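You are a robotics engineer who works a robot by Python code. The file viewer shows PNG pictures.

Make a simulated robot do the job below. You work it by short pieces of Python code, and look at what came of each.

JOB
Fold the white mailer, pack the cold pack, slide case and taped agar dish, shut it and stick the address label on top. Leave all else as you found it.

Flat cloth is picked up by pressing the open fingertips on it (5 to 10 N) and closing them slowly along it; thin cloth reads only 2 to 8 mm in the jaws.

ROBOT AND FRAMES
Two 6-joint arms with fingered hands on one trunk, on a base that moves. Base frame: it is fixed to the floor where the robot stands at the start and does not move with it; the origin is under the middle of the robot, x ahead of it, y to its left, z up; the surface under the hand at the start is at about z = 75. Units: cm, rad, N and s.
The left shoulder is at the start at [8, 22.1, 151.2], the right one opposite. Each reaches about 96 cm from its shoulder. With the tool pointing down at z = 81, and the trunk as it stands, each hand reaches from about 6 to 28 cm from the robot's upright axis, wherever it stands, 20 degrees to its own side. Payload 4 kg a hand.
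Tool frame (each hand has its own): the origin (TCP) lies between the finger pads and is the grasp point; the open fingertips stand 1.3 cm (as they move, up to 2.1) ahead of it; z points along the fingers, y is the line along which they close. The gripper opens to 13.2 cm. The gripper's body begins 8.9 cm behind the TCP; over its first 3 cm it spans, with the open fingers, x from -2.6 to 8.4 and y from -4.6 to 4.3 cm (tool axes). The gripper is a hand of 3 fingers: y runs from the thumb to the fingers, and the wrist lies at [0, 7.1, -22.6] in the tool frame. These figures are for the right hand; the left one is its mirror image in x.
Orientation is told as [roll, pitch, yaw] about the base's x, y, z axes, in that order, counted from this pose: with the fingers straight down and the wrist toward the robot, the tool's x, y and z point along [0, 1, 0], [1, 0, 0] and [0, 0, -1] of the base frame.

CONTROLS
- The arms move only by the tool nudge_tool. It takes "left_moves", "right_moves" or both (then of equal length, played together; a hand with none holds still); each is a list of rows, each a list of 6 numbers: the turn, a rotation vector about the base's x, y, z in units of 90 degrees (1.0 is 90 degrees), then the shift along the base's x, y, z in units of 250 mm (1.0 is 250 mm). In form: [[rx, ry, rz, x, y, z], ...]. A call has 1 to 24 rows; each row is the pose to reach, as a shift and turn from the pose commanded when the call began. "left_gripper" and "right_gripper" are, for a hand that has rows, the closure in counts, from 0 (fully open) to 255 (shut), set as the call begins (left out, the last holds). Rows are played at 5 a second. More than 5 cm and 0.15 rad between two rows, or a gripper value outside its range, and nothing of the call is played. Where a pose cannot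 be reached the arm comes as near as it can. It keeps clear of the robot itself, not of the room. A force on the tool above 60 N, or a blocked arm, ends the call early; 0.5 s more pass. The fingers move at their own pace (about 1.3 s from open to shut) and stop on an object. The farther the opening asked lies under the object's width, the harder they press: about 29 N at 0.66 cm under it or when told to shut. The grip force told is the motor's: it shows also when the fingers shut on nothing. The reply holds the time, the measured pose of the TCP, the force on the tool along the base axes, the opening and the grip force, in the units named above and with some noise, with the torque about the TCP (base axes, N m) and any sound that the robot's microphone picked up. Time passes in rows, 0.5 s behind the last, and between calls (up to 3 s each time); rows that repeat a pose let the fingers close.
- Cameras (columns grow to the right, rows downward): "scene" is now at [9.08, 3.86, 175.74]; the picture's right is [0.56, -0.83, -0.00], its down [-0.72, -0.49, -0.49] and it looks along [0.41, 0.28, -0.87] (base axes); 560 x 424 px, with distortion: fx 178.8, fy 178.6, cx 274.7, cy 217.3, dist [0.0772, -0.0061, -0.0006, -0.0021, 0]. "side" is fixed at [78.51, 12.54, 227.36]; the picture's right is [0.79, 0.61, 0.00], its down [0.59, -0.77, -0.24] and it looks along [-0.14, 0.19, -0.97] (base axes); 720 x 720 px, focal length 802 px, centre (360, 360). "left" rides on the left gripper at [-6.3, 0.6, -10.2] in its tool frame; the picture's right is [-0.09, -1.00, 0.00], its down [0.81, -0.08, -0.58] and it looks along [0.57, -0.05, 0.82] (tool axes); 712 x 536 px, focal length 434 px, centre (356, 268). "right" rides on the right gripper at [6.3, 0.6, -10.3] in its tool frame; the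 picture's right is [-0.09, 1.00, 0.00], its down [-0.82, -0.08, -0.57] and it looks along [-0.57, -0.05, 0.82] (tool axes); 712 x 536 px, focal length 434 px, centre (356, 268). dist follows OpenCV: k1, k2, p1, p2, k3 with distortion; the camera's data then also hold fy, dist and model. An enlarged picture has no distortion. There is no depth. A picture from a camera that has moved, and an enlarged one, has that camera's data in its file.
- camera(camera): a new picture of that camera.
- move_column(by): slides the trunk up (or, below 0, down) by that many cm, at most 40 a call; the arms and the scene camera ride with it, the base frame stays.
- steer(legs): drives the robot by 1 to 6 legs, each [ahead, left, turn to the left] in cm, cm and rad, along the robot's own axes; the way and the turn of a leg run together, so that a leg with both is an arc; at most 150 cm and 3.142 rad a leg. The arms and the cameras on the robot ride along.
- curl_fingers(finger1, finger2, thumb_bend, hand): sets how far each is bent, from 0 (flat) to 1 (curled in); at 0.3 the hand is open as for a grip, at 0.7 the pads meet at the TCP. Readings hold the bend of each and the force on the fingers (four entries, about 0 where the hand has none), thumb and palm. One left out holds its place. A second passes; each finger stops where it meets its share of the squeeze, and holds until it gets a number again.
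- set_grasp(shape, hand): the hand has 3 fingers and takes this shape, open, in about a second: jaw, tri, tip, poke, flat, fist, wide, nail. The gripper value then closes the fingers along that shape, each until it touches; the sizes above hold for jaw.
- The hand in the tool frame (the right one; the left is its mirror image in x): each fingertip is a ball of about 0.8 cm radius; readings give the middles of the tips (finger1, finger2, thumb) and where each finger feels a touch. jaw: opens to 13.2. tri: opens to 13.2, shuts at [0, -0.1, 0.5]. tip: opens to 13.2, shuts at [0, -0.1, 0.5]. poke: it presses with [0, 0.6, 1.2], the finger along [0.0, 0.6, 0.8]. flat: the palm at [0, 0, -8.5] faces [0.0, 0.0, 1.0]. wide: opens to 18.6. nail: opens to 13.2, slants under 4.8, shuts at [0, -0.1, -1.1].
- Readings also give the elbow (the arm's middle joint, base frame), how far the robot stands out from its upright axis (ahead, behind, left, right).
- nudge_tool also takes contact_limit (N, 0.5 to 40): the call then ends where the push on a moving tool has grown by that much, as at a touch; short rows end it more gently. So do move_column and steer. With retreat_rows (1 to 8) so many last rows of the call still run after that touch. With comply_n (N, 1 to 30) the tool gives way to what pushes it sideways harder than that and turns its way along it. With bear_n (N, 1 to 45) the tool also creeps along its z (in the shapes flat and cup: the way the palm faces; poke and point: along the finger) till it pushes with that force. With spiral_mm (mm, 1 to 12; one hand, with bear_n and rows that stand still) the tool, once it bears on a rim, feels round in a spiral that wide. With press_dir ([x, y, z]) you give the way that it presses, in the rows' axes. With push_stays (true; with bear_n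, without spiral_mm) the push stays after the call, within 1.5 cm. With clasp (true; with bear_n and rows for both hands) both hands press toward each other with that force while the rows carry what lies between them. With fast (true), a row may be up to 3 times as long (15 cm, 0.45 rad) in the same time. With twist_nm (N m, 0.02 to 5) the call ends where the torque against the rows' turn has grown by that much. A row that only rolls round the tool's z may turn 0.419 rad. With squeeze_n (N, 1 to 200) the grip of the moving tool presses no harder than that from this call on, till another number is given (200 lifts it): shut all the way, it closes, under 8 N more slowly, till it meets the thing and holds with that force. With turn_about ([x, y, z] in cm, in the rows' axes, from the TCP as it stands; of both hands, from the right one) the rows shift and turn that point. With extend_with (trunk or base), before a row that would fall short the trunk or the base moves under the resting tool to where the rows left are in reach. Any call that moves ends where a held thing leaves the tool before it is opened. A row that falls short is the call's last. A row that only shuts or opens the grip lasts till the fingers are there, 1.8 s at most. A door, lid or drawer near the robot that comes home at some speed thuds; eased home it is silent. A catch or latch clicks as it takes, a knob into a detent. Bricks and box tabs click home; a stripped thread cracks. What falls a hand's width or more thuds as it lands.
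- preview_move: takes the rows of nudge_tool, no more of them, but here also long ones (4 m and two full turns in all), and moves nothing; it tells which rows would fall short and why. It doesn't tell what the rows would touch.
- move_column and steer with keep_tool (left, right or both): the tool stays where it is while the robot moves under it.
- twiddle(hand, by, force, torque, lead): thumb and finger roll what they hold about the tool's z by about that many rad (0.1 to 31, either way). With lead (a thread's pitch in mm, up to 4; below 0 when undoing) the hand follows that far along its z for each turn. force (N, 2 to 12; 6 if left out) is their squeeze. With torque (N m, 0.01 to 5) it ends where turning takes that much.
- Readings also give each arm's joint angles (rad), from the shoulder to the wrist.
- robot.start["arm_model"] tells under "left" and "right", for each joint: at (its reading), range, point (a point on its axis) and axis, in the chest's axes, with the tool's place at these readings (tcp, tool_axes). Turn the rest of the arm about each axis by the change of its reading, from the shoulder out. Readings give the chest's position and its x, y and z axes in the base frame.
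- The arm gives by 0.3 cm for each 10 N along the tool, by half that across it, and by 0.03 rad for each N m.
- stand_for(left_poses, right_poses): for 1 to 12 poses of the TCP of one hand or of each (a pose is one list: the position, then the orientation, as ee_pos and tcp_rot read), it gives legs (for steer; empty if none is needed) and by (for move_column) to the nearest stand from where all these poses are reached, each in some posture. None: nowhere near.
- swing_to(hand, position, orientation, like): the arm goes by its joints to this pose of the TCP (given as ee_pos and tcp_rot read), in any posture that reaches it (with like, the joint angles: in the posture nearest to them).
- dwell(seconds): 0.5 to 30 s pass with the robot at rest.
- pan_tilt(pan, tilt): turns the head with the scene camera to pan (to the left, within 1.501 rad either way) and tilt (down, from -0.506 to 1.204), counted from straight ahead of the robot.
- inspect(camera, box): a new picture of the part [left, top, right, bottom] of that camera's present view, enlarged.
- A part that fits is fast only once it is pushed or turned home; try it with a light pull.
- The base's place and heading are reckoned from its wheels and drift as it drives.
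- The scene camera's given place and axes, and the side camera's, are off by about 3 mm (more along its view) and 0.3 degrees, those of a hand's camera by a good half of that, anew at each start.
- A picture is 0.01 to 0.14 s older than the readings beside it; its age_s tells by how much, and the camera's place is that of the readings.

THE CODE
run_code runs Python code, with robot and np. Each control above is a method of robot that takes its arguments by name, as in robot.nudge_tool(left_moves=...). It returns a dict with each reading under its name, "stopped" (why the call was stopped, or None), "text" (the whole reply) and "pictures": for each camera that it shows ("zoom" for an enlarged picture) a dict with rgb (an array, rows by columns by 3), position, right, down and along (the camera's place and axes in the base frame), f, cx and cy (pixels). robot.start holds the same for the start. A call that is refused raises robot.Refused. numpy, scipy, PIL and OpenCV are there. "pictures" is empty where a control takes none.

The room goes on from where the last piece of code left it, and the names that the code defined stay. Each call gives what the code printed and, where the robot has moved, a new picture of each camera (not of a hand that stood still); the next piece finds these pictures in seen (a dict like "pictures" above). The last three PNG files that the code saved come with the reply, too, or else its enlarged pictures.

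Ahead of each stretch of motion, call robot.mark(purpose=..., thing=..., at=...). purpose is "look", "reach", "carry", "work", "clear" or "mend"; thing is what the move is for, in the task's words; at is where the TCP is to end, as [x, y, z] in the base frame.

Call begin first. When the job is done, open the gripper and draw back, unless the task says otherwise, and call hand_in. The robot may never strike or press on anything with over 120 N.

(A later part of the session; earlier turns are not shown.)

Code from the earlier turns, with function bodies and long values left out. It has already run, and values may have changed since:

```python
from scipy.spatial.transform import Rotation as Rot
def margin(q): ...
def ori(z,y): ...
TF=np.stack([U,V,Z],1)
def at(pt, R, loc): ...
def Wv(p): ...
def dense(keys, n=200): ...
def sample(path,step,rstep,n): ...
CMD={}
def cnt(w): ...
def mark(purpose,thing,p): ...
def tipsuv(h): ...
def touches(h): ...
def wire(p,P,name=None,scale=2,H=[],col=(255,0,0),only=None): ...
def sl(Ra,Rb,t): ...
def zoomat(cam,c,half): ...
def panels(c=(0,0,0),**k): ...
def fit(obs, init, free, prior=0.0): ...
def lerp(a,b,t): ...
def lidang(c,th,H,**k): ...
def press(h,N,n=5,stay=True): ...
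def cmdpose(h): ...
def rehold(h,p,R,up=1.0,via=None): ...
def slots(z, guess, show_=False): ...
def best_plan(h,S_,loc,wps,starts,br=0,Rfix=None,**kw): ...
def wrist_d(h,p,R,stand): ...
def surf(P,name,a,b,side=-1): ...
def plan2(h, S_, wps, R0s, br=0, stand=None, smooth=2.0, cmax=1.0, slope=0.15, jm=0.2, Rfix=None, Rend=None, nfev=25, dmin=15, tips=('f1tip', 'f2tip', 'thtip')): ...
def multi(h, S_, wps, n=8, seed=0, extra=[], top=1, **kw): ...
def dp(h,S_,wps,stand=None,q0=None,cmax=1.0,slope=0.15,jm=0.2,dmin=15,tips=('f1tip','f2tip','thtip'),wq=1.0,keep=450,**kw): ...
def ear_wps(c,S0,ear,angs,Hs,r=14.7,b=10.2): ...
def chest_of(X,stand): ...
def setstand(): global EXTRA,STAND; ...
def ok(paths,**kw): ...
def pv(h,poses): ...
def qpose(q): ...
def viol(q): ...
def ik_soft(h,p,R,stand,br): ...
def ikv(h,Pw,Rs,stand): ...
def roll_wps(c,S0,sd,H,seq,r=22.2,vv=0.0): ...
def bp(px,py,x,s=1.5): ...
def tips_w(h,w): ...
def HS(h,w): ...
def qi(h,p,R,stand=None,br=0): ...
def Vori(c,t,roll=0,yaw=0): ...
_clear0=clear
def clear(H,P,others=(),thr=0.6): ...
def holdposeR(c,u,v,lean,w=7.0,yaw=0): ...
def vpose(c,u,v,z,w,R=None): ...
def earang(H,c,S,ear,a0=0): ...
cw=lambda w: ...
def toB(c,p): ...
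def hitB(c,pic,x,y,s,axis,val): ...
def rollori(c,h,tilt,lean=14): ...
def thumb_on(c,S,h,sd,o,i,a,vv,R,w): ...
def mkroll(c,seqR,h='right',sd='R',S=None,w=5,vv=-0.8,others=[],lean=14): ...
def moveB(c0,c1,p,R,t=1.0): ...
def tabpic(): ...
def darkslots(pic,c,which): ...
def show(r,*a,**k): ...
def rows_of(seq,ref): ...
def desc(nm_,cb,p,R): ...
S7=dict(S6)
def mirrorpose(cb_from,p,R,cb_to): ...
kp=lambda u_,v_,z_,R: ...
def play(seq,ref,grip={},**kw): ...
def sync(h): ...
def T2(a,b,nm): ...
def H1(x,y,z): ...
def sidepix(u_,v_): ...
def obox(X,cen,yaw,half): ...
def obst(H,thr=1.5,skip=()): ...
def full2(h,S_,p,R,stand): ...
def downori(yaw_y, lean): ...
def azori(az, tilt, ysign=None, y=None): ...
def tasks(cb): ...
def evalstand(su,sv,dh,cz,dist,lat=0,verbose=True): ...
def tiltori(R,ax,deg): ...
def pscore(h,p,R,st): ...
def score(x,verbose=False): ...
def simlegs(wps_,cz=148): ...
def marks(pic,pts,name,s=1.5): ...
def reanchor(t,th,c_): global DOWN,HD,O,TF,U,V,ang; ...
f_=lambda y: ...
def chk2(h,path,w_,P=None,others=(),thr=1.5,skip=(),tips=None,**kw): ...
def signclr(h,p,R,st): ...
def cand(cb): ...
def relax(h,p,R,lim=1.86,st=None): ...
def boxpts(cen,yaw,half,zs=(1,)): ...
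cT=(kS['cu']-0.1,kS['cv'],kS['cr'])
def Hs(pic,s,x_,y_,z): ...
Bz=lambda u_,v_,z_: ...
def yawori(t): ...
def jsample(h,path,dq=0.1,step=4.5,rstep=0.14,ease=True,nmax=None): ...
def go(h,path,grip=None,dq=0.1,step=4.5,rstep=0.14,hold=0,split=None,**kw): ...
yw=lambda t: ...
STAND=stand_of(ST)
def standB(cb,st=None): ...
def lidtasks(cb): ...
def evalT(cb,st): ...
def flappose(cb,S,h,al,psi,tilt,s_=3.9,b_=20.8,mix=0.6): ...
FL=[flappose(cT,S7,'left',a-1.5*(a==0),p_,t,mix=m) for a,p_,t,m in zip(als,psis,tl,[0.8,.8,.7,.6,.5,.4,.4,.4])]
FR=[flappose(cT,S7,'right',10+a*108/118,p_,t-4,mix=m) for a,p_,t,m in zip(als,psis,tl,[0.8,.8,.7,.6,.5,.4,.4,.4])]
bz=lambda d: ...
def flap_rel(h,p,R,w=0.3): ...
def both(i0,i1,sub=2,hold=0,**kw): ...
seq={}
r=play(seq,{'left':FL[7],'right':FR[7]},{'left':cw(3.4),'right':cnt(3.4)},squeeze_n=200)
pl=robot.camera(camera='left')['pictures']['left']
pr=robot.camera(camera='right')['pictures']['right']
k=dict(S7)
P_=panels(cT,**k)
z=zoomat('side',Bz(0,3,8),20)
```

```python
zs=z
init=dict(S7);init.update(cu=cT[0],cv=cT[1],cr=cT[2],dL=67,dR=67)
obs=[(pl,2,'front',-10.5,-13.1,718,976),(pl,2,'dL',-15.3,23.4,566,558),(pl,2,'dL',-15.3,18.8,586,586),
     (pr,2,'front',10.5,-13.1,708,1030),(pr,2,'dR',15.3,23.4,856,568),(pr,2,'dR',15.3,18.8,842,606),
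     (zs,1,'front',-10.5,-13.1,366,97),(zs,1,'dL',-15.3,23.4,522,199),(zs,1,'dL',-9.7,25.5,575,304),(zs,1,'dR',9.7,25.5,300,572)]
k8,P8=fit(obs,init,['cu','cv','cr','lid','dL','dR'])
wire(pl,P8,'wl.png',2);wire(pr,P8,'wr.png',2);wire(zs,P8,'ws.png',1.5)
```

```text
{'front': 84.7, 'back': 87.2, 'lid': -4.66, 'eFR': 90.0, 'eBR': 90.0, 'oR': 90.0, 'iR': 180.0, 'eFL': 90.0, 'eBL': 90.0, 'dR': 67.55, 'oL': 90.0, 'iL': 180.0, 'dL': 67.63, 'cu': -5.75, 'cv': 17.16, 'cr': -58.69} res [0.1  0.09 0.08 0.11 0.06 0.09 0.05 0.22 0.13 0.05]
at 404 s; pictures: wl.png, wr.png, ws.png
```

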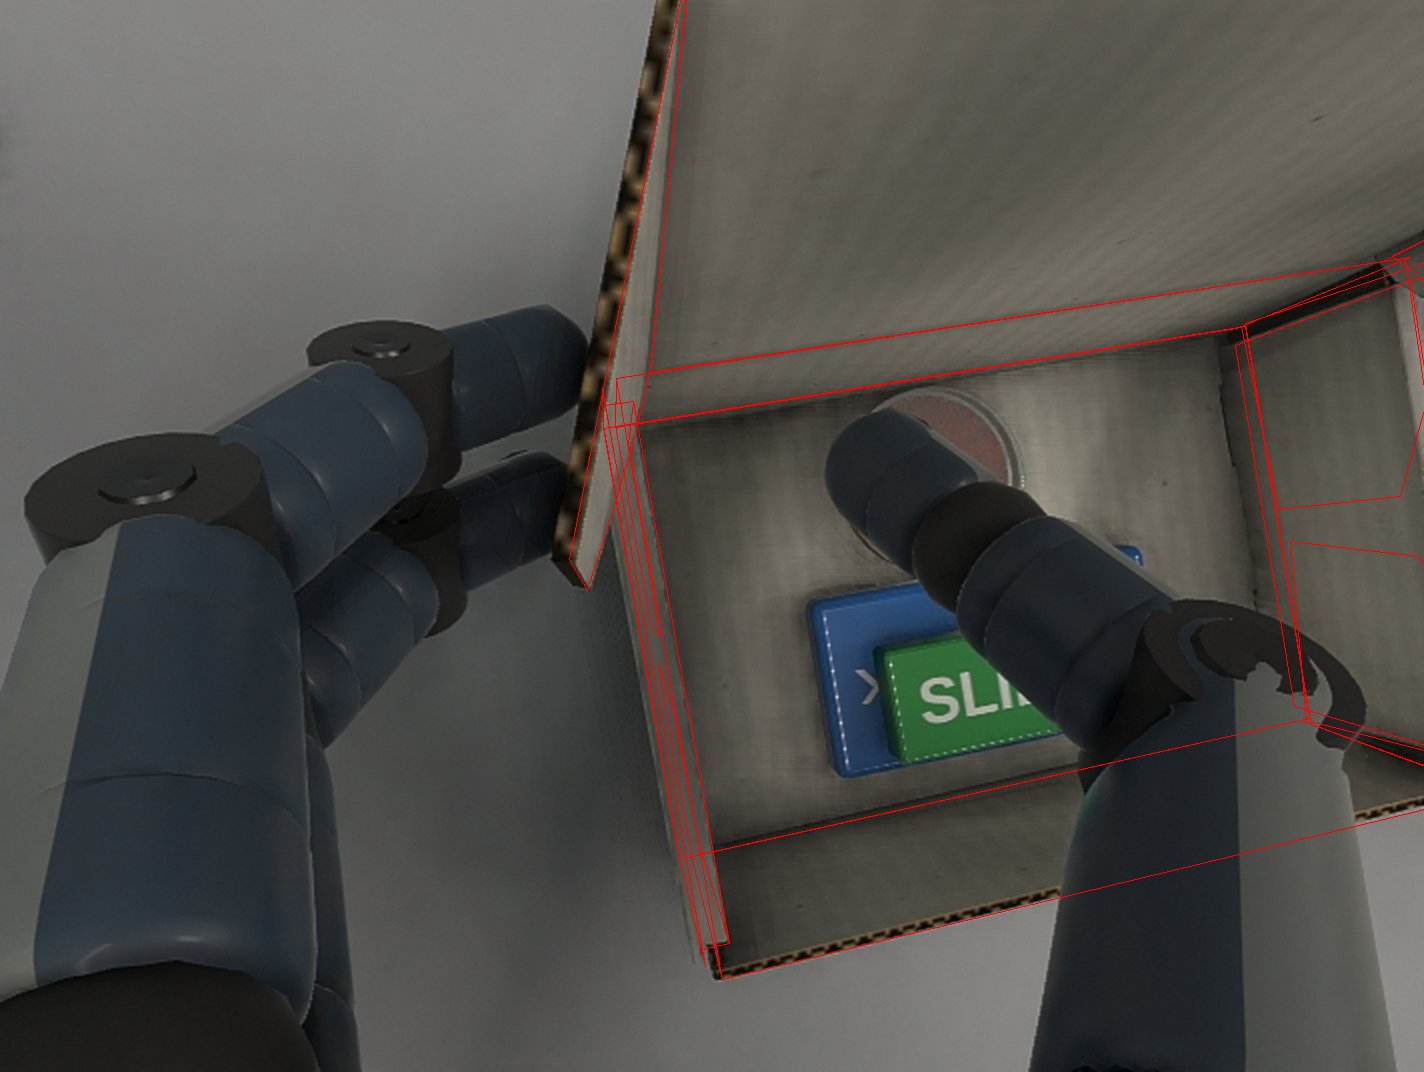

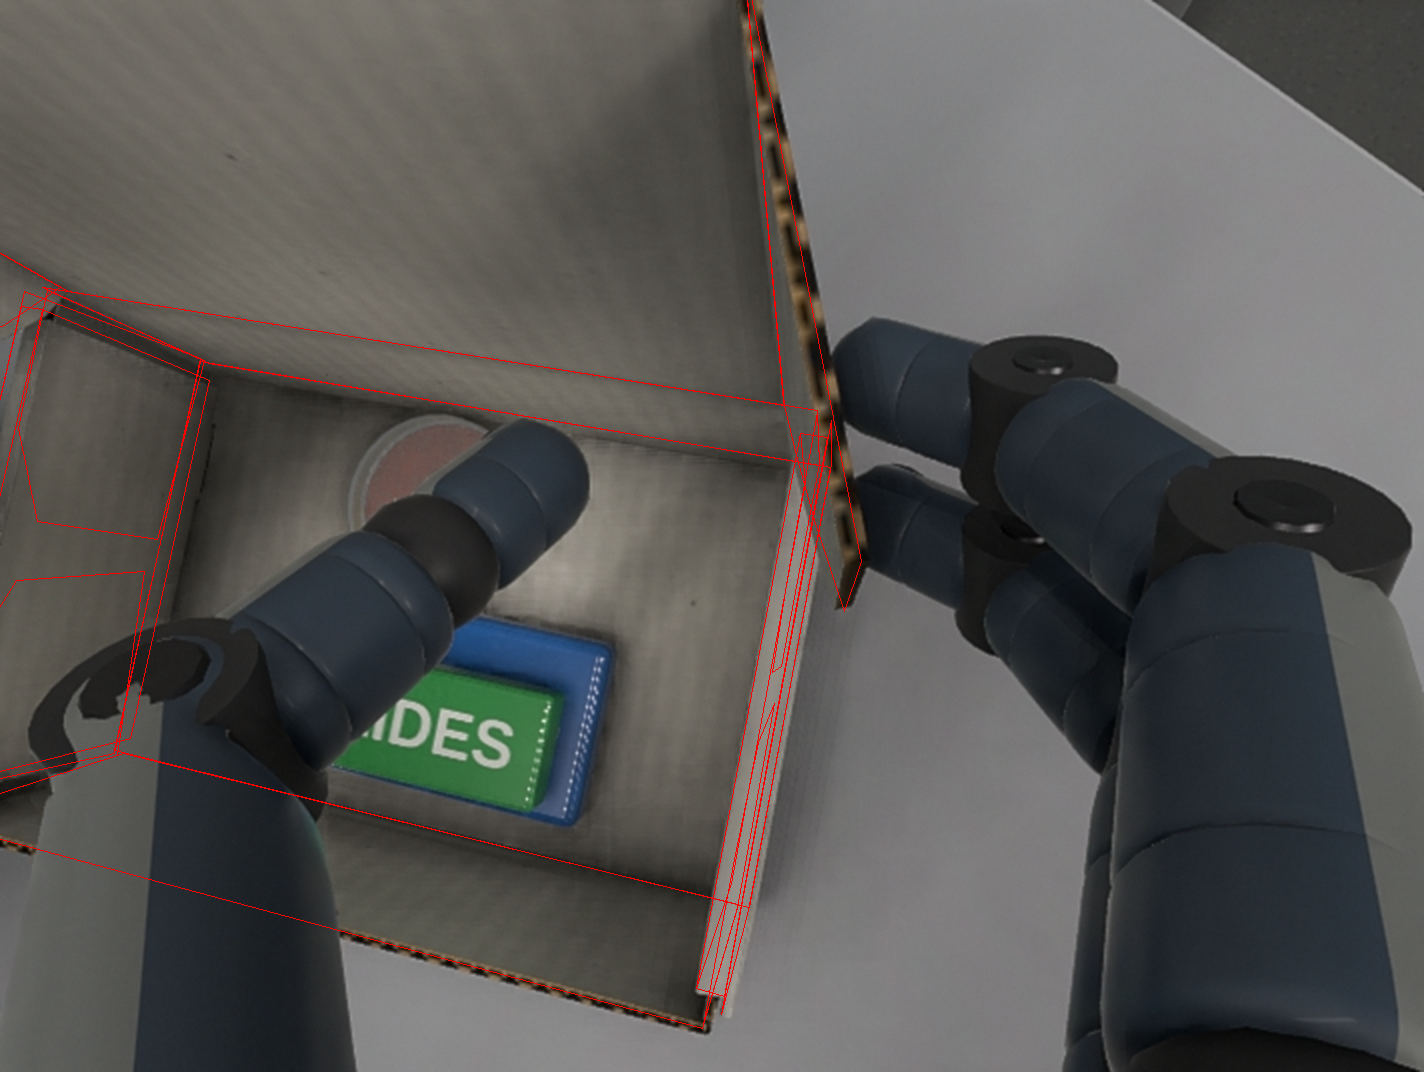

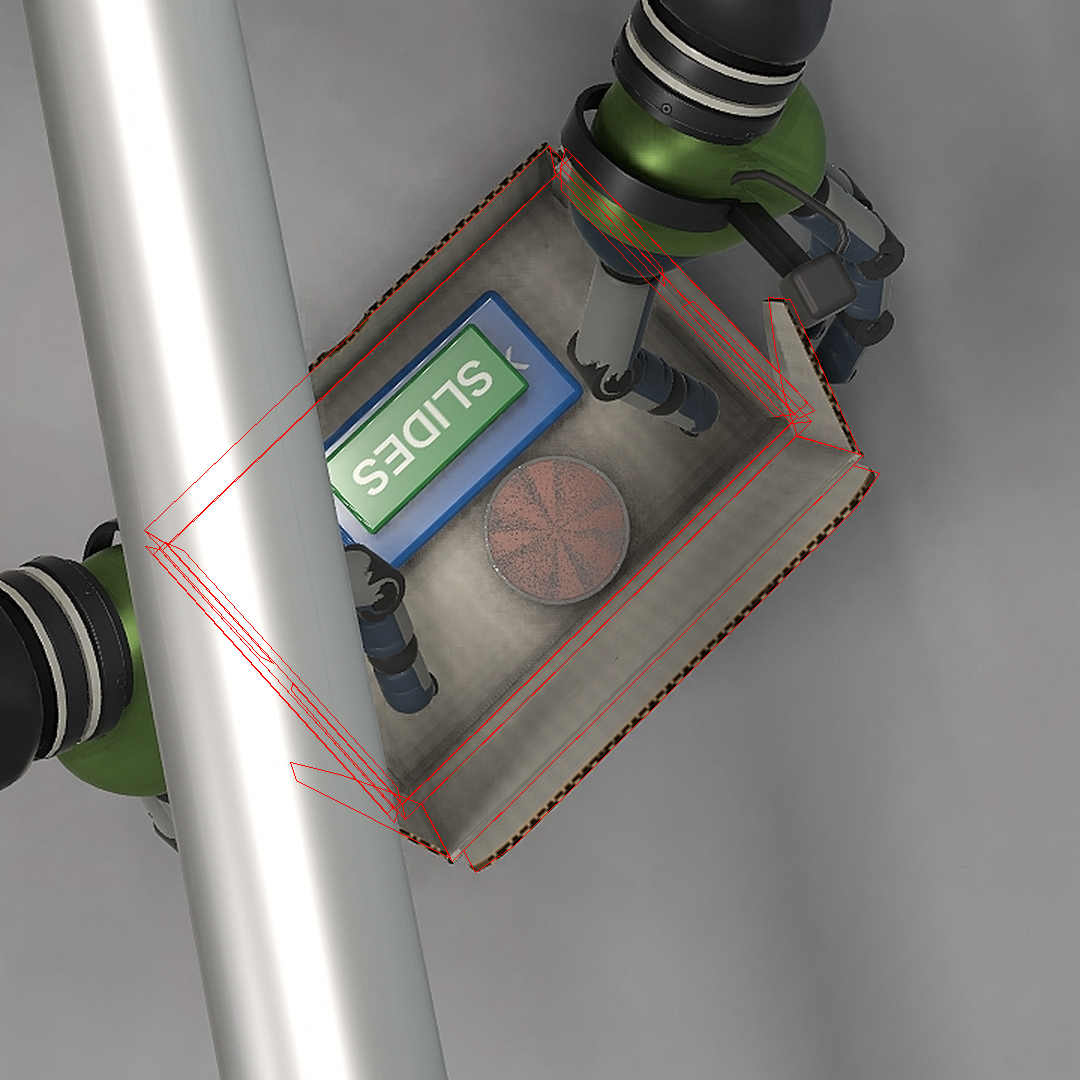

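```python
cT=(k8['cu'],k8['cv'],k8['cr']);S8={a:b for a,b in k8.items() if a not in('cu','cv','cr')};PT=panels(cT,**S8)
def lidpt(P,u_,r_,n_): return (P['lid'][0]@np.array([u_,13.1+r_,n_,1]))[:3]
def fori(h,az,tilt,rho):
    R=azori(cT[2]+(az if h=='left' else 180-az),tilt,1 if h=='left' else -1)
    return R@Rot.from_rotvec([0,0,np.radians(rho)*(1 if h=='left' else -1)]).as_matrix()
def thumbpose(h,R,al,s_,w,r_=8.0):
    sg=-1 if h=='left' else 1;a=np.radians(al)
    ur=s_*np.cos(a)+0.95*np.sin(a);n_=s_*np.sin(a)-0.95*np.cos(a)
    pt=lidpt(PT,sg*(9.7+ur),r_,n_);return at(pt,R,tips_w(h,w)[2]),R
def inlid(P,X): 
    l=(np.linalg.inv(P['lid'][0])@np.c_[np.atleast_2d(X),np.ones(len(np.atleast_2d(X)))].T).T[:,:3];l[:,1]-=13.1;return l
def tipsat(h,p,R,w): return p+(TF.T@R@np.array(tips_w(h,w)).T).T
for h in ('left','right'):
    for az in (0,10,20,30,40):
        for tilt in (25,35,45,55):
            R=fori(h,az,tilt,0);o=[]
            for al,s_,w in ((60,4.2,3.8),(172,3.3,0.7)):
                p,_=thumbpose(h,R,al,s_,w);q,D,_e=ik_soft(h,Wv(p),R,STAND,0);o+=[D,margin(q)]
            k=dict(S8);k.update(dL=172,dR=172);c=_clear0(full2(h,HS(h,0.7),p,R,STAND),panels(cT,**k),(),1.0)
            if max(o[0],o[2])<72.5: print(h,az,tilt,np.array(o),{a:b for a,b in c.items()})
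```

```text
left 30 45 [71.62  0.11 70.3   0.12] {'f1-lid': 0.2, 'f1tip-lid': 0.1, 'f2-lid': -0.4, 'f2tip-lid': -0.5, 'thtip-lid': 0.5, 'f1-dL': 0.3, 'f1tip-dL': 0.5, 'f2-dL': -0.3, 'f2tip-dL': -0.3, 'th-dL': 0.8, 'thtip-dL': 0.0}
left 30 55 [70.59  0.06 69.52  0.09] {'f1-lid': 0.3, 'f1tip-lid': 0.2, 'f2-lid': -0.5, 'f2tip-lid': -0.6, 'thtip-lid': 0.5, 'f1-dL': 0.6, 'f1tip-dL': 0.6, 'f2-dL': -0.4, 'f2tip-dL': -0.4, 'th-dL': 0.8, 'thtip-dL': 0.0}
left 40 25 [72.31  0.05 70.72  0.23] {'f1-lid': -0.5, 'f1tip-lid': -0.2, 'f2-lid': -0.7, 'f2tip-lid': -0.6, 'thtip-lid': 0.5, 'f1-dL': -0.5, 'f1tip-dL': 0.0, 'f2-dL': -0.7, 'f2tip-dL': -0.4, 'th-dL': 0.9, 'thtip-dL': 0.0}
left 40 35 [70.42  0.14 68.94  0.21] {'f1-lid': -0.4, 'f1tip-lid': -0.1, 'f2-lid': -0.8, 'f2tip-lid': -0.7, 'thtip-lid': 0.5, 'f1-dL': -0.4, 'f1tip-dL': 0.2, 'f2-dL': -0.8, 'f2tip-dL': -0.6, 'th-dL': 0.9, 'thtip-dL': 0.0}
left 40 45 [69.08  0.11 67.79  0.18] {'f1-lid': -0.2, 'f1tip-lid': 0.0, 'f2-lid': -0.9, 'f2tip-lid': -0.8, 'thtip-lid': 0.5, 'f1-dL': -0.2, 'f1tip-dL': 0.3, 'f2-dL': -0.9, 'f2tip-dL': -0.7, 'th-dL': 0.8, 'thtip-dL': 0.0}
left 40 55 [68.37  0.08 67.32  0.14] {'f1-lid': 0.0, 'f1tip-lid': 0.1, 'f2-lid': -0.9, 'f2tip-lid': -0.9, 'thtip-lid': 0.5, 'f1-tuck': 1.0, 'f1-dL': 0.1, 'f1tip-dL': 0.4, 'f2-dL': -0.9, 'f2tip-dL': -0.8, 'th-dL': 0.8, 'thtip-dL': 0.0}
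right 0 25 [71.86  0.03 72.39  0.05] {'f1-lid': 0.4, 'f1tip-lid': -0.0, 'f2-lid': 0.7, 'f2tip-lid': 0.3, 'thtip-lid': 0.5, 'f1-dR': 0.8, 'f1tip-dR': 0.5, 'f2-dR': 1.0, 'f2tip-dR': 0.6, 'th-dR': 0.7, 'thtip-dR': 0.0}
right 0 35 [69.62 -0.04 70.32  0.06] {'f1-lid': 0.4, 'f1tip-lid': 0.0, 'f2-lid': 0.7, 'f2tip-lid': 0.3, 'thtip-lid': 0.5, 'f1-dR': 0.9, 'f1tip-dR': 0.5, 'f2-dR': 0.9, 'f2tip-dR': 0.6, 'th-dR': 0.7, 'thtip-dR': 0.0}
right 0 45 [67.81 -0.08 68.75  0.02] {'f1-lid': 0.4, 'f1tip-lid': 0.0, 'f2-lid': 0.6, 'f2tip-lid': 0.2, 'thtip-lid': 0.5, 'f1-dR': 0.9, 'f1tip-dR': 0.6, 'f2-dR': 0.9, 'f2tip-dR': 0.6, 'th-dR': 0.7, 'thtip-dR': 0.0}
right 0 55 [66.54 -0.1  67.76 -0.01] {'f1-lid': 0.4, 'f1tip-lid': 0.0, 'f2-lid': 0.6, 'f2tip-lid': 0.2, 'thtip-lid': 0.5, 'f1-dR': 0.9, 'f1tip-dR': 0.6, 'f2-dR': 0.8, 'f2tip-dR': 0.5, 'th-dR': 0.7, 'thtip-dR': 0.0}
right 10 25 [69.12  0.03 69.57  0.14] {'f1-lid': 0.4, 'f1tip-lid': 0.1, 'f2-lid': 0.5, 'f2tip-lid': 0.2, 'thtip-lid': 0.5, 'f1-dR': 0.7, 'f1tip-dR': 0.5, 'f2-dR': 0.7, 'f2tip-dR': 0.5, 'th-dR': 0.8, 'thtip-dR': 0.0}
right 10 35 [67.    0.01 67.64  0.12] {'f1-lid': 0.4, 'f1tip-lid': 0.1, 'f2-lid': 0.4, 'f2tip-lid': 0.1, 'thtip-lid': 0.5, 'f1-dR': 0.8, 'f1tip-dR': 0.6, 'f2-dR': 0.6, 'f2tip-dR': 0.4, 'th-dR': 0.8, 'thtip-dR': 0.0}
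right 10 45 [65.41 -0.02 66.3   0.09] {'f1-lid': 0.4, 'f1tip-lid': 0.1, 'f2-lid': 0.4, 'f2tip-lid': 0.1, 'thtip-lid': 0.5, 'f1-dR': 0.8, 'f1tip-dR': 0.6, 'f2-dR': 0.5, 'f2tip-dR': 0.3, 'th-dR': 0.7, 'thtip-dR': 0.0}
right 10 55 [64.44 -0.05 65.62  0.06] {'f1-lid': 0.5, 'f1tip-lid': 0.2, 'f2-lid': 0.3, 'f2tip-lid': 0.0, 'thtip-lid': 0.5, 'f1-dR': 0.9, 'f1tip-dR': 0.7, 'f2-dR': 0.5, 'f2tip-dR': 0.3, 'th-dR': 0.7, 'thtip-dR': 0.0}
right 20 25 [66.36  0.12 66.8   0.25] {'f1-lid': 0.2, 'f1tip-lid': 0.0, 'f2-lid': 0.1, 'f2tip-lid': -0.0, 'thtip-lid': 0.5, 'f1-dR': 0.5, 'f1tip-dR': 0.4, 'f2-dR': 0.3, 'f2tip-dR': 0.2, 'th-dR': 0.8, 'thtip-dR': 0.0}
right 20 35 [64.35  0.1  64.99  0.23] {'f1-lid': 0.3, 'f1tip-lid': 0.1, 'f2-lid': 0.1, 'f2tip-lid': -0.1, 'thtip-lid': 0.5, 'f1-dR': 0.6, 'f1tip-dR': 0.5, 'f2-dR': 0.2, 'f2tip-dR': 0.1, 'th-dR': 0.8, 'thtip-dR': 0.0}
right 20 45 [62.95  0.08 63.85  0.2 ] {'f1-lid': 0.4, 'f1tip-lid': 0.2, 'f2-lid': 0.0, 'f2tip-lid': -0.2, 'thtip-lid': 0.5, 'f1-dR': 0.7, 'f1tip-dR': 0.6, 'f2-dR': 0.1, 'f2tip-dR': 0.0, 'th-dR': 0.8, 'thtip-dR': 0.0}
right 20 55 [62.26  0.04 63.46  0.15] {'f1-lid': 0.5, 'f1tip-lid': 0.2, 'f2-lid': -0.0, 'f2tip-lid': -0.2, 'thtip-lid': 0.5, 'f1-dR': 0.8, 'f1tip-dR': 0.7, 'f2-dR': 0.1, 'f2tip-dR': -0.0, 'th-dR': 0.8, 'thtip-dR': 0.0}
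right 30 25 [63.65  0.25 64.18  0.4 ] {'f1-lid': -0.0, 'f1tip-lid': -0.1, 'f2-lid': -0.3, 'f2tip-lid': -0.3, 'thtip-lid': 0.5, 'f1-dR': -0.0, 'f1tip-dR': 0.3, 'f2-dR': -0.2, 'f2tip-dR': -0.1, 'th-dR': 0.9, 'thtip-dR': 0.0}
right 30 35 [61.72  0.23 62.46  0.37] {'f1-lid': 0.1, 'f1tip-lid': 0.0, 'f2-lid': -0.3, 'f2tip-lid': -0.4, 'thtip-lid': 0.5, 'f1-dR': 0.1, 'f1tip-dR': 0.4, 'f2-dR': -0.3, 'f2tip-dR': -0.2, 'th-dR': 0.9, 'thtip-dR': 0.0}
right 30 45 [60.5   0.19 61.49  0.33] {'f1-lid': 0.2, 'f1tip-lid': 0.1, 'f2-lid': -0.4, 'f2tip-lid': -0.5, 'thtip-lid': 0.5, 'f1-dR': 0.3, 'f1tip-dR': 0.5, 'f2-dR': -0.3, 'f2tip-dR': -0.3, 'th-dR': 0.8, 'thtip-dR': 0.0}
right 30 55 [60.05  0.14 61.35  0.27] {'f1-lid': 0.3, 'f1tip-lid': 0.2, 'f2-lid': -0.5, 'f2tip-lid': -0.6, 'thtip-lid': 0.5, 'f1-dR': 0.6, 'f1tip-dR': 0.6, 'f2-dR': -0.4, 'f2tip-dR': -0.4, 'th-dR': 0.8, 'thtip-dR': 0.0}
right 40 25 [61.09  0.41 61.81  0.58] {'f1-lid': -0.5, 'f1tip-lid': -0.2, 'f2-lid': -0.7, 'f2tip-lid': -0.6, 'thtip-lid': 0.5, 'f1-dR': -0.5, 'f1tip-dR': 0.0, 'f2-dR': -0.7, 'f2tip-dR': -0.4, 'th-dR': 0.9, 'thtip-dR': 0.0}
right 40 35 [59.23  0.38 60.15  0.54] {'f1-lid': -0.4, 'f1tip-lid': -0.1, 'f2-lid': -0.8, 'f2tip-lid': -0.7, 'thtip-lid': 0.5, 'f1-dR': -0.4, 'f1tip-dR': 0.2, 'f2-dR': -0.8, 'f2tip-dR': -0.6, 'th-dR': 0.9, 'thtip-dR': 0.0}
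right 40 45 [58.14  0.33 59.31  0.48] {'f1-lid': -0.2, 'f1tip-lid': 0.0, 'f2-lid': -0.9, 'f2tip-lid': -0.8, 'thtip-lid': 0.5, 'f1-dR': -0.2, 'f1tip-dR': 0.3, 'f2-dR': -0.9, 'f2tip-dR': -0.7, 'th-dR': 0.8, 'thtip-dR': 0.0}
right 40 55 [57.9   0.26 59.37  0.4 ] {'f1-lid': 0.0, 'f1tip-lid': 0.1, 'f2-lid': -0.9, 'f2tip-lid': -0.9, 'thtip-lid': 0.5, 'f1-tuck': 1.0, 'f1-dR': 0.1, 'f1tip-dR': 0.4, 'f2-dR': -0.9, 'f2tip-dR': -0.8, 'th-dR': 0.8, 'thtip-dR': 0.0}
at 404 s; pictures: none, as the robot has not moved
```

```python
nl=PT['lid'][0][:3,2]   # lid inner normal (table frame)
def gori(h,az,tilt,mix=0.8):
    R0=fori(h,az,tilt,0);return sl(R0,ori(TF.T@R0[:,2],-nl),mix)
def thp(h,R,ur,r_,n_,w):
    sg=-1 if h=='left' else 1
    return at(lidpt(PT,sg*(9.7+ur),r_,n_),R,tips_w(h,w)[2]),R
def arc(al,s_):
    a=np.radians(al);return s_*np.cos(a)+0.95*np.sin(a),s_*np.sin(a)-0.95*np.cos(a)
KA={};KB={}
for h in ('left','right'):
    l=inlid(PT,tipsuv(h));l[:,0]=np.abs(l[:,0])-9.7;print(h,l)
    Rc=CMD[h][1];w=4.0;r0=7.6
    R1=gori(h,42,43);R2=gori(h,34,41)
    K=[CMD[h],thp(h,sl(Rc,R1,0.25),-0.8,8.3,6.9,w),thp(h,sl(Rc,R1,0.65),3.0,8.5,7.0,w),thp(h,R1,5.0,8.0,5.2,w),thp(h,R1,4.3,r0,3.9,w)]
    K2=[K[-1]]
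    for al,s_,t in ((66,4.6,0.1),(80,4.5,0.4),(96,4.35,0.75),(112,4.25,1)):
        ur,n_=arc(al,s_);K2.append(thp(h,sl(R1,R2,t),ur,r0,n_,w))
    KA[h]=K;KB[h]=K2
    for p,R in K+K2[1:]:
        l=inlid(PT,tipsat(h,p,R,w));l[:,0]=np.abs(l[:,0])-9.7
        print(p,qi(h,p,R),'f1',l[0],'f2',l[1],'sign %.1f'%signclr(h,p,R,STAND))
    for dA in (67.5,58):
        k=dict(S8);k.update(dL=dA,dR=dA)
        chk2(h,dense(K,60),w,panels(cT,**k),thr=1.0,skip=('dish',),step=0.7,rstep=0.05)
    for (p,R),al in zip(K2[1:],(66,80,96,112)):
        k=dict(S8);k.update(dL=al,dR=al);print(al,_clear0(full2(h,HS(h,w),p,R,STAND),panels(cT,**k),(),0.8))
```

```text
left [[ 2.24  8.17  2.36]
 [ 2.69  6.6   4.11]
 [-2.52  7.71  4.6 ]]
[-7.59 27.49 90.04] q [ 0.03  0.14  1.44  0.96 -1.52  0.83] m 0.49 D 59 wd 43 f1 [2.55 8.26 2.41] f2 [2.93 6.67 4.08] sign 3.2
[-9.81 28.28 91.09] q [ 0.1   0.16  1.44  0.94 -1.71  0.6 ] m 0.30 D 59 wd 44 f1 [3.92 9.45 3.61] f2 [4.73 7.76 5.02] sign 3.4
[-10.92  31.44  91.66] q [ 0.18  0.29  1.27  0.83 -1.92  0.17] m 0.09 D 62 wd 49 f1 [ 6.28 10.61  2.61] f2 [7.64 8.89 3.42] sign 4.5
[-9.76 33.71 91.29] q [ 0.19  0.46  1.01  0.66 -1.95 -0.23] m 0.05 D 66 wd 54 f1 [ 6.71 10.9   0.39] f2 [8.37 9.26 0.57] sign 8.0
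[-8.34 33.76 90.72] q [ 0.16  0.49  0.93  0.66 -1.91 -0.23] m 0.10 D 67 wd 55 f1 [ 6.01 10.5  -0.91] f2 [ 7.67  8.86 -0.73] sign 8.9
[-7.44 32.47 90.69] q [ 0.14  0.49  0.94  0.68 -1.91 -0.21] m 0.10 D 67 wd 54 f1 [ 4.43 10.47 -1.01] f2 [ 6.09  8.82 -0.85] sign 8.6
[-7.24 31.37 90.68] q [ 0.13  0.49  0.93  0.69 -1.92 -0.22] m 0.09 D 67 wd 54 f1 [ 3.36 10.37 -0.64] f2 [ 4.98  8.69 -0.49] sign 8.5
[-6.68 30.24 90.62] q [ 0.11  0.5   0.9   0.71 -1.93 -0.22] m 0.08 D 68 wd 54 f1 [ 2.07 10.26 -0.56] f2 [ 3.65  8.54 -0.43] sign 8.9
[-5.91 29.28 90.55] q [ 0.09  0.52  0.86  0.72 -1.93 -0.23] m 0.08 D 68 wd 55 f1 [ 0.82 10.17 -0.75] f2 [ 2.38  8.43 -0.62] sign 9.3
left n 22 margin 0.05 Dmax 67.5 maxdq 0.06 {'f1-dL': (0.9, 0), 'f1tip-dL': (0.6, 0), 'f2-dL': (0.7, 0), 'f2tip-dL': (0.4, 0)}
left n 22 margin 0.05 Dmax 67.5 maxdq 0.06 {'f1-dL': (0.2, 0), 'f1tip-dL': (0.0, 0), 'f2-dL': (-0.2, 0), 'f2tip-dL': (-0.5, 0), 'thtip-dL': (0.7, 20), 'th-dL': (0.7, 21)}
66 {'th-dL': -0.0, 'thtip-dL': 0.0}
80 {'th-dL': 0.2, 'thtip-dL': 0.1}
96 {'th-dL': 0.4, 'thtip-dL': 0.1}
112 {'f1-lid': 0.7, 'f1tip-lid': 0.2, 'f1-dL': 0.7, 'f1tip-dL': 0.2, 'th-dL': 0.6, 'thtip-dL': 0.1}
right [[ 1.99  8.32  2.33]
 [ 2.43  6.56  3.98]
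 [-2.79  7.64  4.66]]
[ 2.58 10.96 90.02] q [-0.13 -0.14  1.72  0.87 -1.    1.16] m 0.84 D 53 wd 33 f1 [2.4  8.31 2.32] f2 [2.75 6.6  3.87] sign 31.3
[ 2.26  8.44 91.07] q [-0.03 -0.17  1.78  0.91 -1.22  0.92] m 0.78 D 51 wd 32 f1 [3.92 9.48 3.62] f2 [4.7  7.71 4.93] sign 34.3
[ 4.55  6.   91.66] q [ 0.13 -0.11  1.74  0.9  -1.56  0.55] m 0.44 D 52 wd 34 f1 [ 6.28 10.65  2.63] f2 [7.62 8.89 3.4 ] sign 36.6
[ 7.1   5.99 91.29] q [ 0.19  0.02  1.61  0.81 -1.76  0.24] m 0.24 D 55 wd 39 f1 [ 6.71 10.9   0.39] f2 [8.37 9.26 0.57] sign 36.5
[ 7.8   7.23 90.72] q [ 0.18  0.05  1.55  0.81 -1.74  0.23] m 0.27 D 57 wd 40 f1 [ 6.01 10.5  -0.91] f2 [ 7.67  8.86 -0.73] sign 36.3
[ 7.06  8.62 90.69] q [ 0.14  0.06  1.54  0.82 -1.72  0.25] m 0.29 D 57 wd 41 f1 [ 4.43 10.47 -1.01] f2 [ 6.09  8.82 -0.85] sign 36.1
[ 6.18  9.3  90.68] q [ 0.13  0.07  1.52  0.84 -1.72  0.25] m 0.29 D 57 wd 41 f1 [ 3.36 10.37 -0.64] f2 [ 4.98  8.69 -0.49] sign 36.0
[ 5.43 10.32 90.62] q [ 0.12  0.09  1.49  0.87 -1.72  0.24] m 0.28 D 58 wd 41 f1 [ 2.07 10.26 -0.56] f2 [ 3.65  8.54 -0.43] sign 35.9
[ 4.93 11.45 90.55] q [ 0.1   0.11  1.45  0.89 -1.72  0.23] m 0.29 D 59 wd 42 f1 [ 0.82 10.17 -0.75] f2 [ 2.38  8.43 -0.62] sign 35.7
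right n 22 margin 0.25 Dmax 56.5 maxdq 0.05 {'f1-dR': (0.8, 0), 'f1tip-dR': (0.5, 0), 'f2-dR': (0.6, 0), 'f2tip-dR': (0.3, 0)}
right n 22 margin 0.25 Dmax 56.5 maxdq 0.05 {'f1-dR': (0.2, 0), 'f1tip-dR': (-0.1, 0), 'f2-dR': (-0.3, 0), 'f2tip-dR': (-0.5, 0), 'thtip-dR': (0.7, 20), 'th-dR': (0.7, 21)}
66 {'th-dR': -0.0, 'thtip-dR': 0.0}
80 {'th-dR': 0.2, 'thtip-dR': 0.1}
96 {'th-dR': 0.4, 'thtip-dR': 0.0}
112 {'f1-lid': 0.7, 'f1tip-lid': 0.2, 'f1-dR': 0.7, 'f1tip-dR': 0.2, 'th-dR': 0.6, 'thtip-dR': 0.1}
at 404 s; pictures: none, as the robot has not moved
```

```python
w=4.4;r0=7.4
for h in ('left','right'):
    Rc=CMD[h][1];R1=gori(h,40,43)
    KA[h]=[CMD[h],thp(h,sl(Rc,R1,0.25),-1.0,8.2,6.9,w),thp(h,sl(Rc,R1,0.65),3.0,8.3,7.0,w),thp(h,R1,5.0,7.8,5.3,w),thp(h,R1,4.6,r0,4.1,w)]
    print([qi(h,*x) for x in KA[h][-2:]])
sA={h:sample(dense(KA[h],80),1.3,0.08,12) for h in KA}
print(ok({h:dense(KA[h],80) for h in KA}))
mark('reach','white mailer dust flaps',KA['left'][-1][0])
r=play(sA,{h:KA[h][0] for h in KA},{'left':cw(w),'right':cnt(w)},squeeze_n=200)
touches('left');touches('right')
pl=robot.camera(camera='left')['pictures']['left'];pr=robot.camera(camera='right')['pictures']['right']
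k=dict(S8);k.update(dL=60,dR=60);P_=panels(cT,**k)
wire(pl,P_,'wl.png',2);wire(pr,P_,'wr.png',2)
zs=zoomat('side',Bz(0,3,8),20)
wire(zs,P_,'ws.png',1)
```

```text
['q [ 0.19  0.49  0.95  0.66 -1.96 -0.25] m 0.05 D 67 wd 54', 'q [ 0.17  0.53  0.87  0.66 -1.92 -0.26] m 0.09 D 68 wd 55']
['q [ 0.2   0.04  1.58  0.82 -1.79  0.22] m 0.22 D 56 wd 40', 'q [ 0.2   0.07  1.53  0.82 -1.76  0.21] m 0.24 D 57 wd 41']
True
t 407.4 stopped: None | base [23.91, 12.22, 0.075] chest [24.18, 12.52, 147.37]
  left uvz [-8.55 34.11 90.54] z [ 0.69 -0.23 -0.68] y [0.51 0.82 0.24] F [0.36 0.96 0.  ] w 4.34 g 0.1 ff [0.0, 0.0, 0.1, 0.1, 0.0, 0.0]
  right uvz [ 8.04  7.12 90.6 ] z [ 0.11  0.72 -0.68] y [0.97 0.08 0.24] F [ 0.38 -0.6   0.6 ] w 4.37 g 0.1 ff [0.0, 0.0, 0.0, 0.1, 0.0, 0.0]
  >> left joints allow a turn about the tool's z of: [2.793, -3.142]
  >> right joints allow a turn about the tool's z of: [2.618, -3.142]
at 407 s; pictures: scene, right, left, side, wl.png, wr.png, ws.png
```

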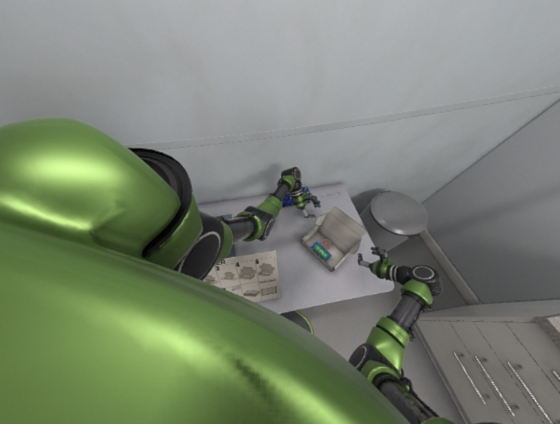

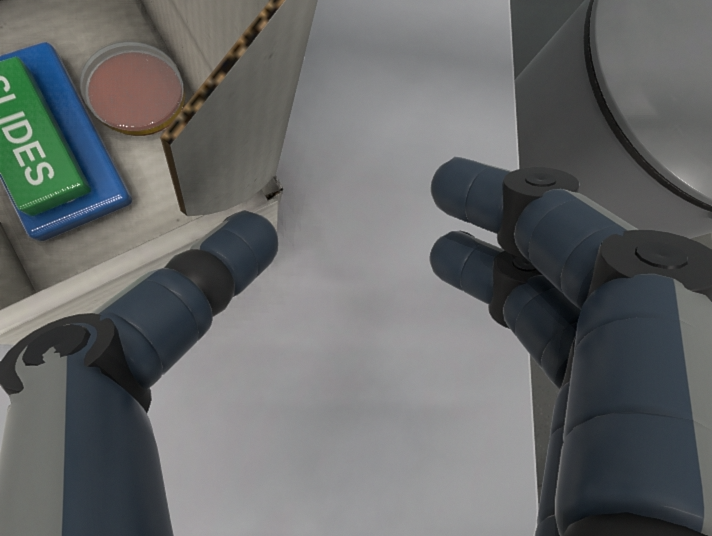

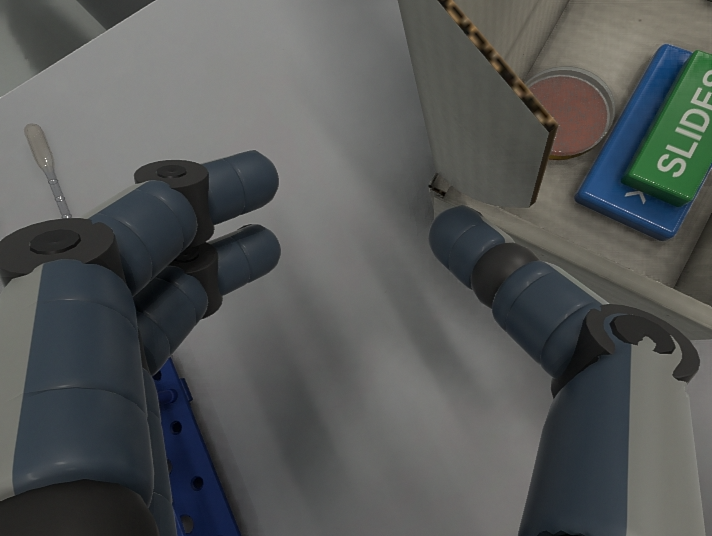

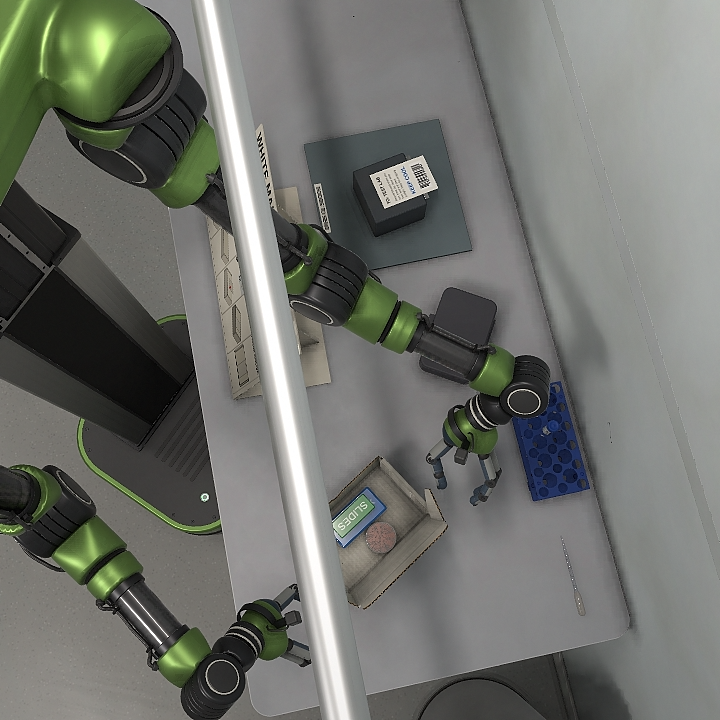

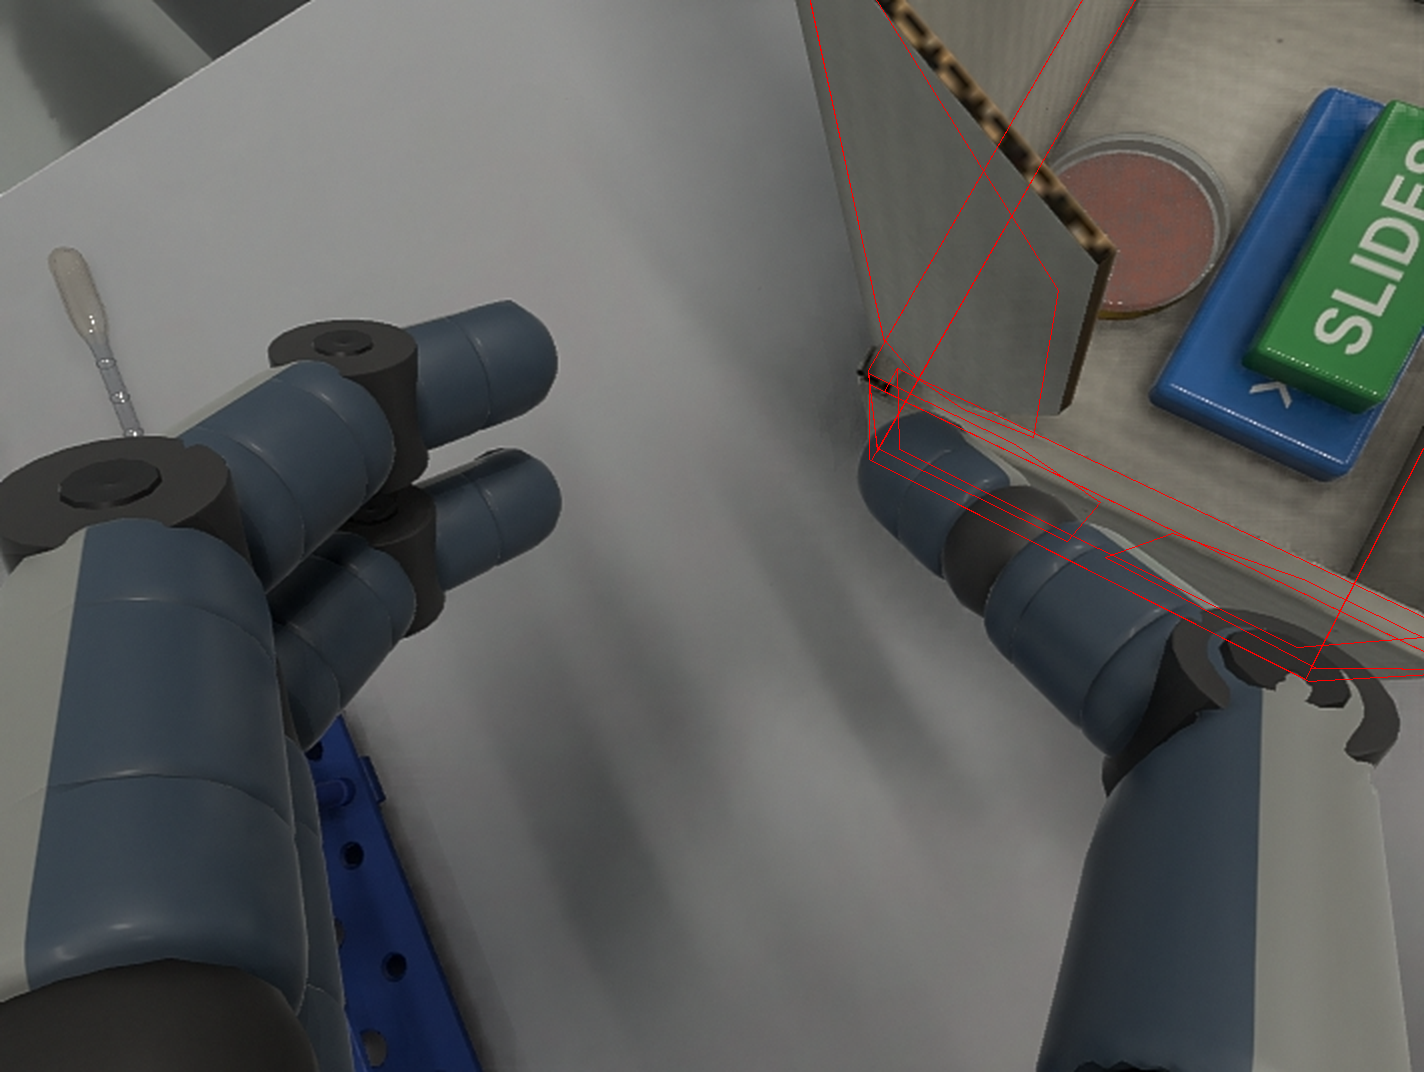

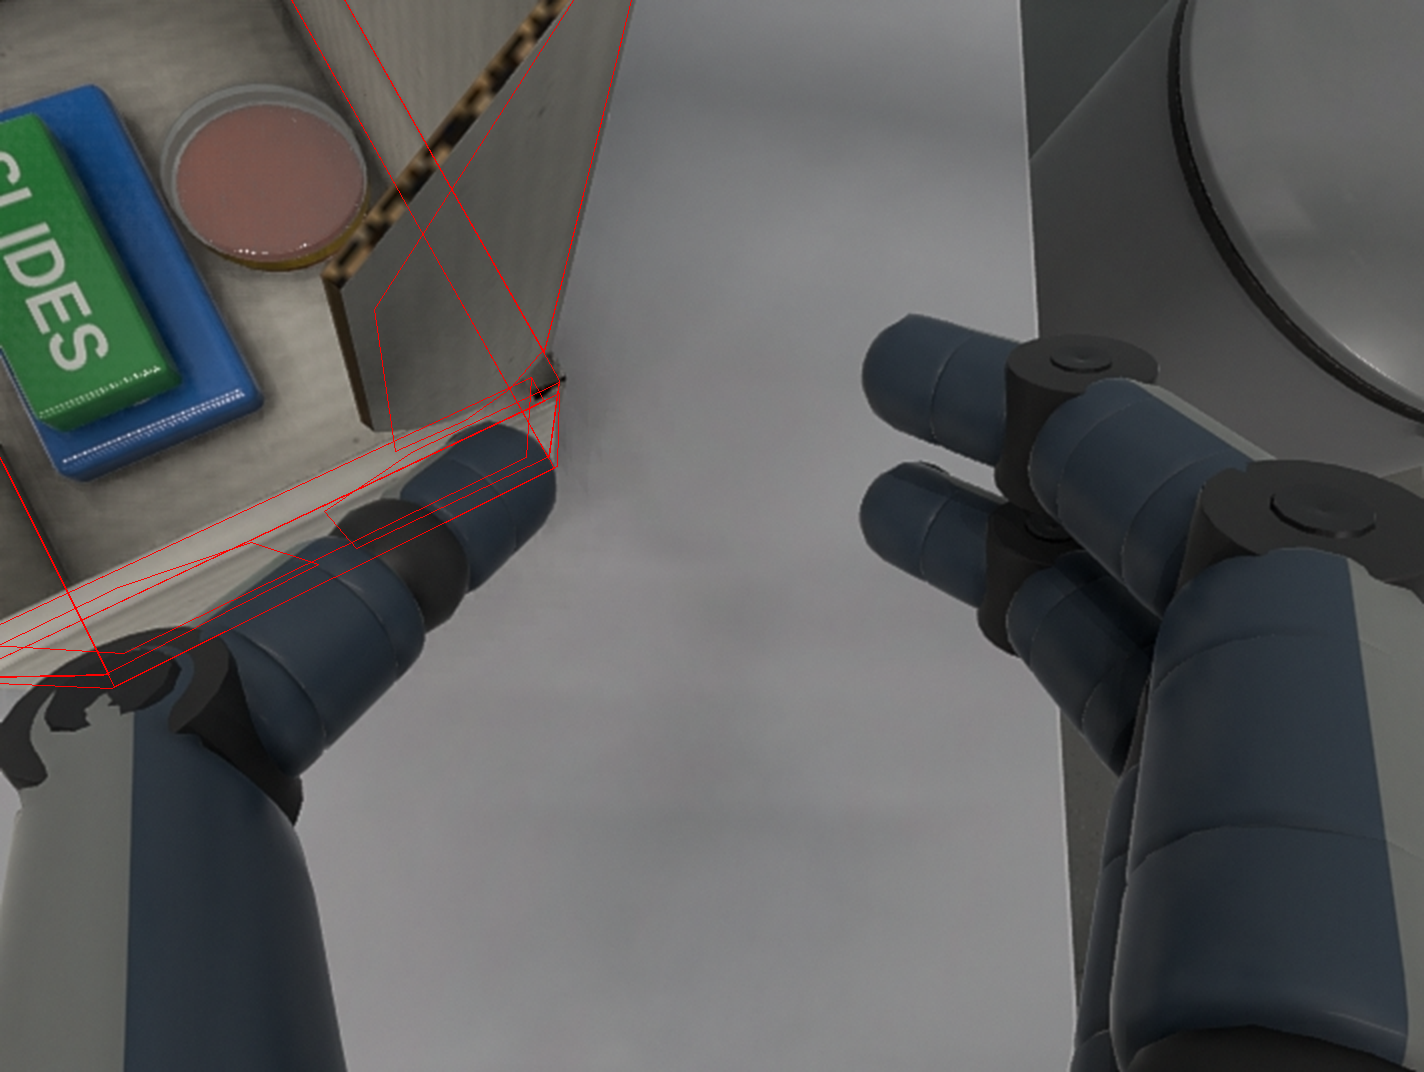

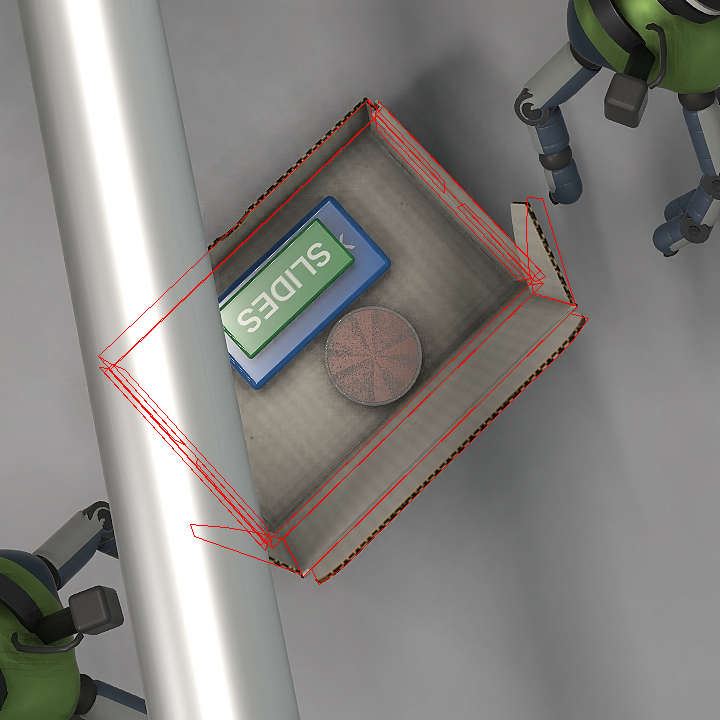

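```python
for h in ('left','right'):
    R1=gori(h,40,43);R2=gori(h,29,41);K2=[KA[h][-1]]
    for al,s_,t in ((66,4.65,0.15),(80,4.5,0.45),(96,4.35,0.75),(110,4.25,1)):
        ur,n_=arc(al,s_);K2.append(thp(h,sl(R1,R2,t),ur,r0,n_,w))
    KB[h]=K2
    p,R=K2[-1];l=inlid(PT,tipsat(h,p,R,w));l[:,0]=np.abs(l[:,0])-9.7;print(qi(h,p,R),l)
print(ok({h:dense(KB[h],80) for h in KB}))
sB={h:sample(dense(KB[h],80),1.3,0.08,9) for h in KB}
for h in sB: sB[h].append(sB[h][-1])
mark('work','white mailer dust flaps',KB['left'][-1][0])
r=play(sB,{h:KB[h][0] for h in KB},{})
touches('left');touches('right')
for h in ('left','right'):
    l=inlid(PT,tipsuv(h));l[:,0]=np.abs(l[:,0])-9.7;print(h,l)
pl=robot.camera(camera='left')['pictures']['left'];pr=robot.camera(camera='right')['pictures']['right']
k=dict(S8);k.update(dL=110,dR=110);P_=panels(cT,**k)
wire(pl,P_,'wl.png',1.5);wire(pr,P_,'wr.png',1.5)
zs=zoomat('side',Bz(0,3,8),20)
wire(zs,P_,'ws.png',1)
```

```text
q [ 0.09  0.61  0.68  0.69 -1.93 -0.3 ] m 0.08 D 70 wd 57 [[ 0.87  9.88 -1.25]
 [ 2.41  8.12 -1.14]
 [-0.56  7.4   4.32]]
q [ 0.12  0.16  1.37  0.9  -1.77  0.19] m 0.23 D 60 wd 44 [[ 0.87  9.88 -1.25]
 [ 2.41  8.12 -1.14]
 [-0.56  7.4   4.32]]
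True
t 409.8 stopped: None | base [23.91, 12.22, 0.075] chest [24.38, 12.46, 147.54]
  left uvz [-5.79 29.47 90.09] z [ 0.66 -0.38 -0.65] y [0.6  0.79 0.15] F [-0.65  1.54  0.  ] w 4.21 g 0.0 ff [0.2, 0.0, 0.0, 0.0, 1.2, 0.0]
  right uvz [ 5.22 11.55 90.12] z [-0.04  0.75 -0.66] y [0.97 0.17 0.15] F [ 1.03 -2.14  0.1 ] w 4.46 g 0.0 ff [0.1, 0.1, 0.0, 0.0, 1.3, 0.0]
  >> left joints allow a turn about the tool's z of: [2.967, -3.142]
  >> right joints allow a turn about the tool's z of: [2.618, -3.142]
   touch left [-0.54 -3.29  1.48] rel [-0.55 -0.23  1.  ] 1.16 at [-6.54 26.06 89.04]
   touch right [ 0.45 -3.4   1.34] rel [ 0.52 -0.27  0.95] 1.12 at [ 1.76 12.26 89.08]
left [[ 0.74  9.68 -1.19]
 [ 2.36  7.94 -1.21]
 [-0.58  7.19  4.26]]
right [[ 0.76  9.76 -1.33]
 [ 2.28  7.91 -1.22]
 [-0.54  7.22  4.29]]
at 410 s; pictures: scene, right, left, side, wl.png, wr.png, ws.png
```

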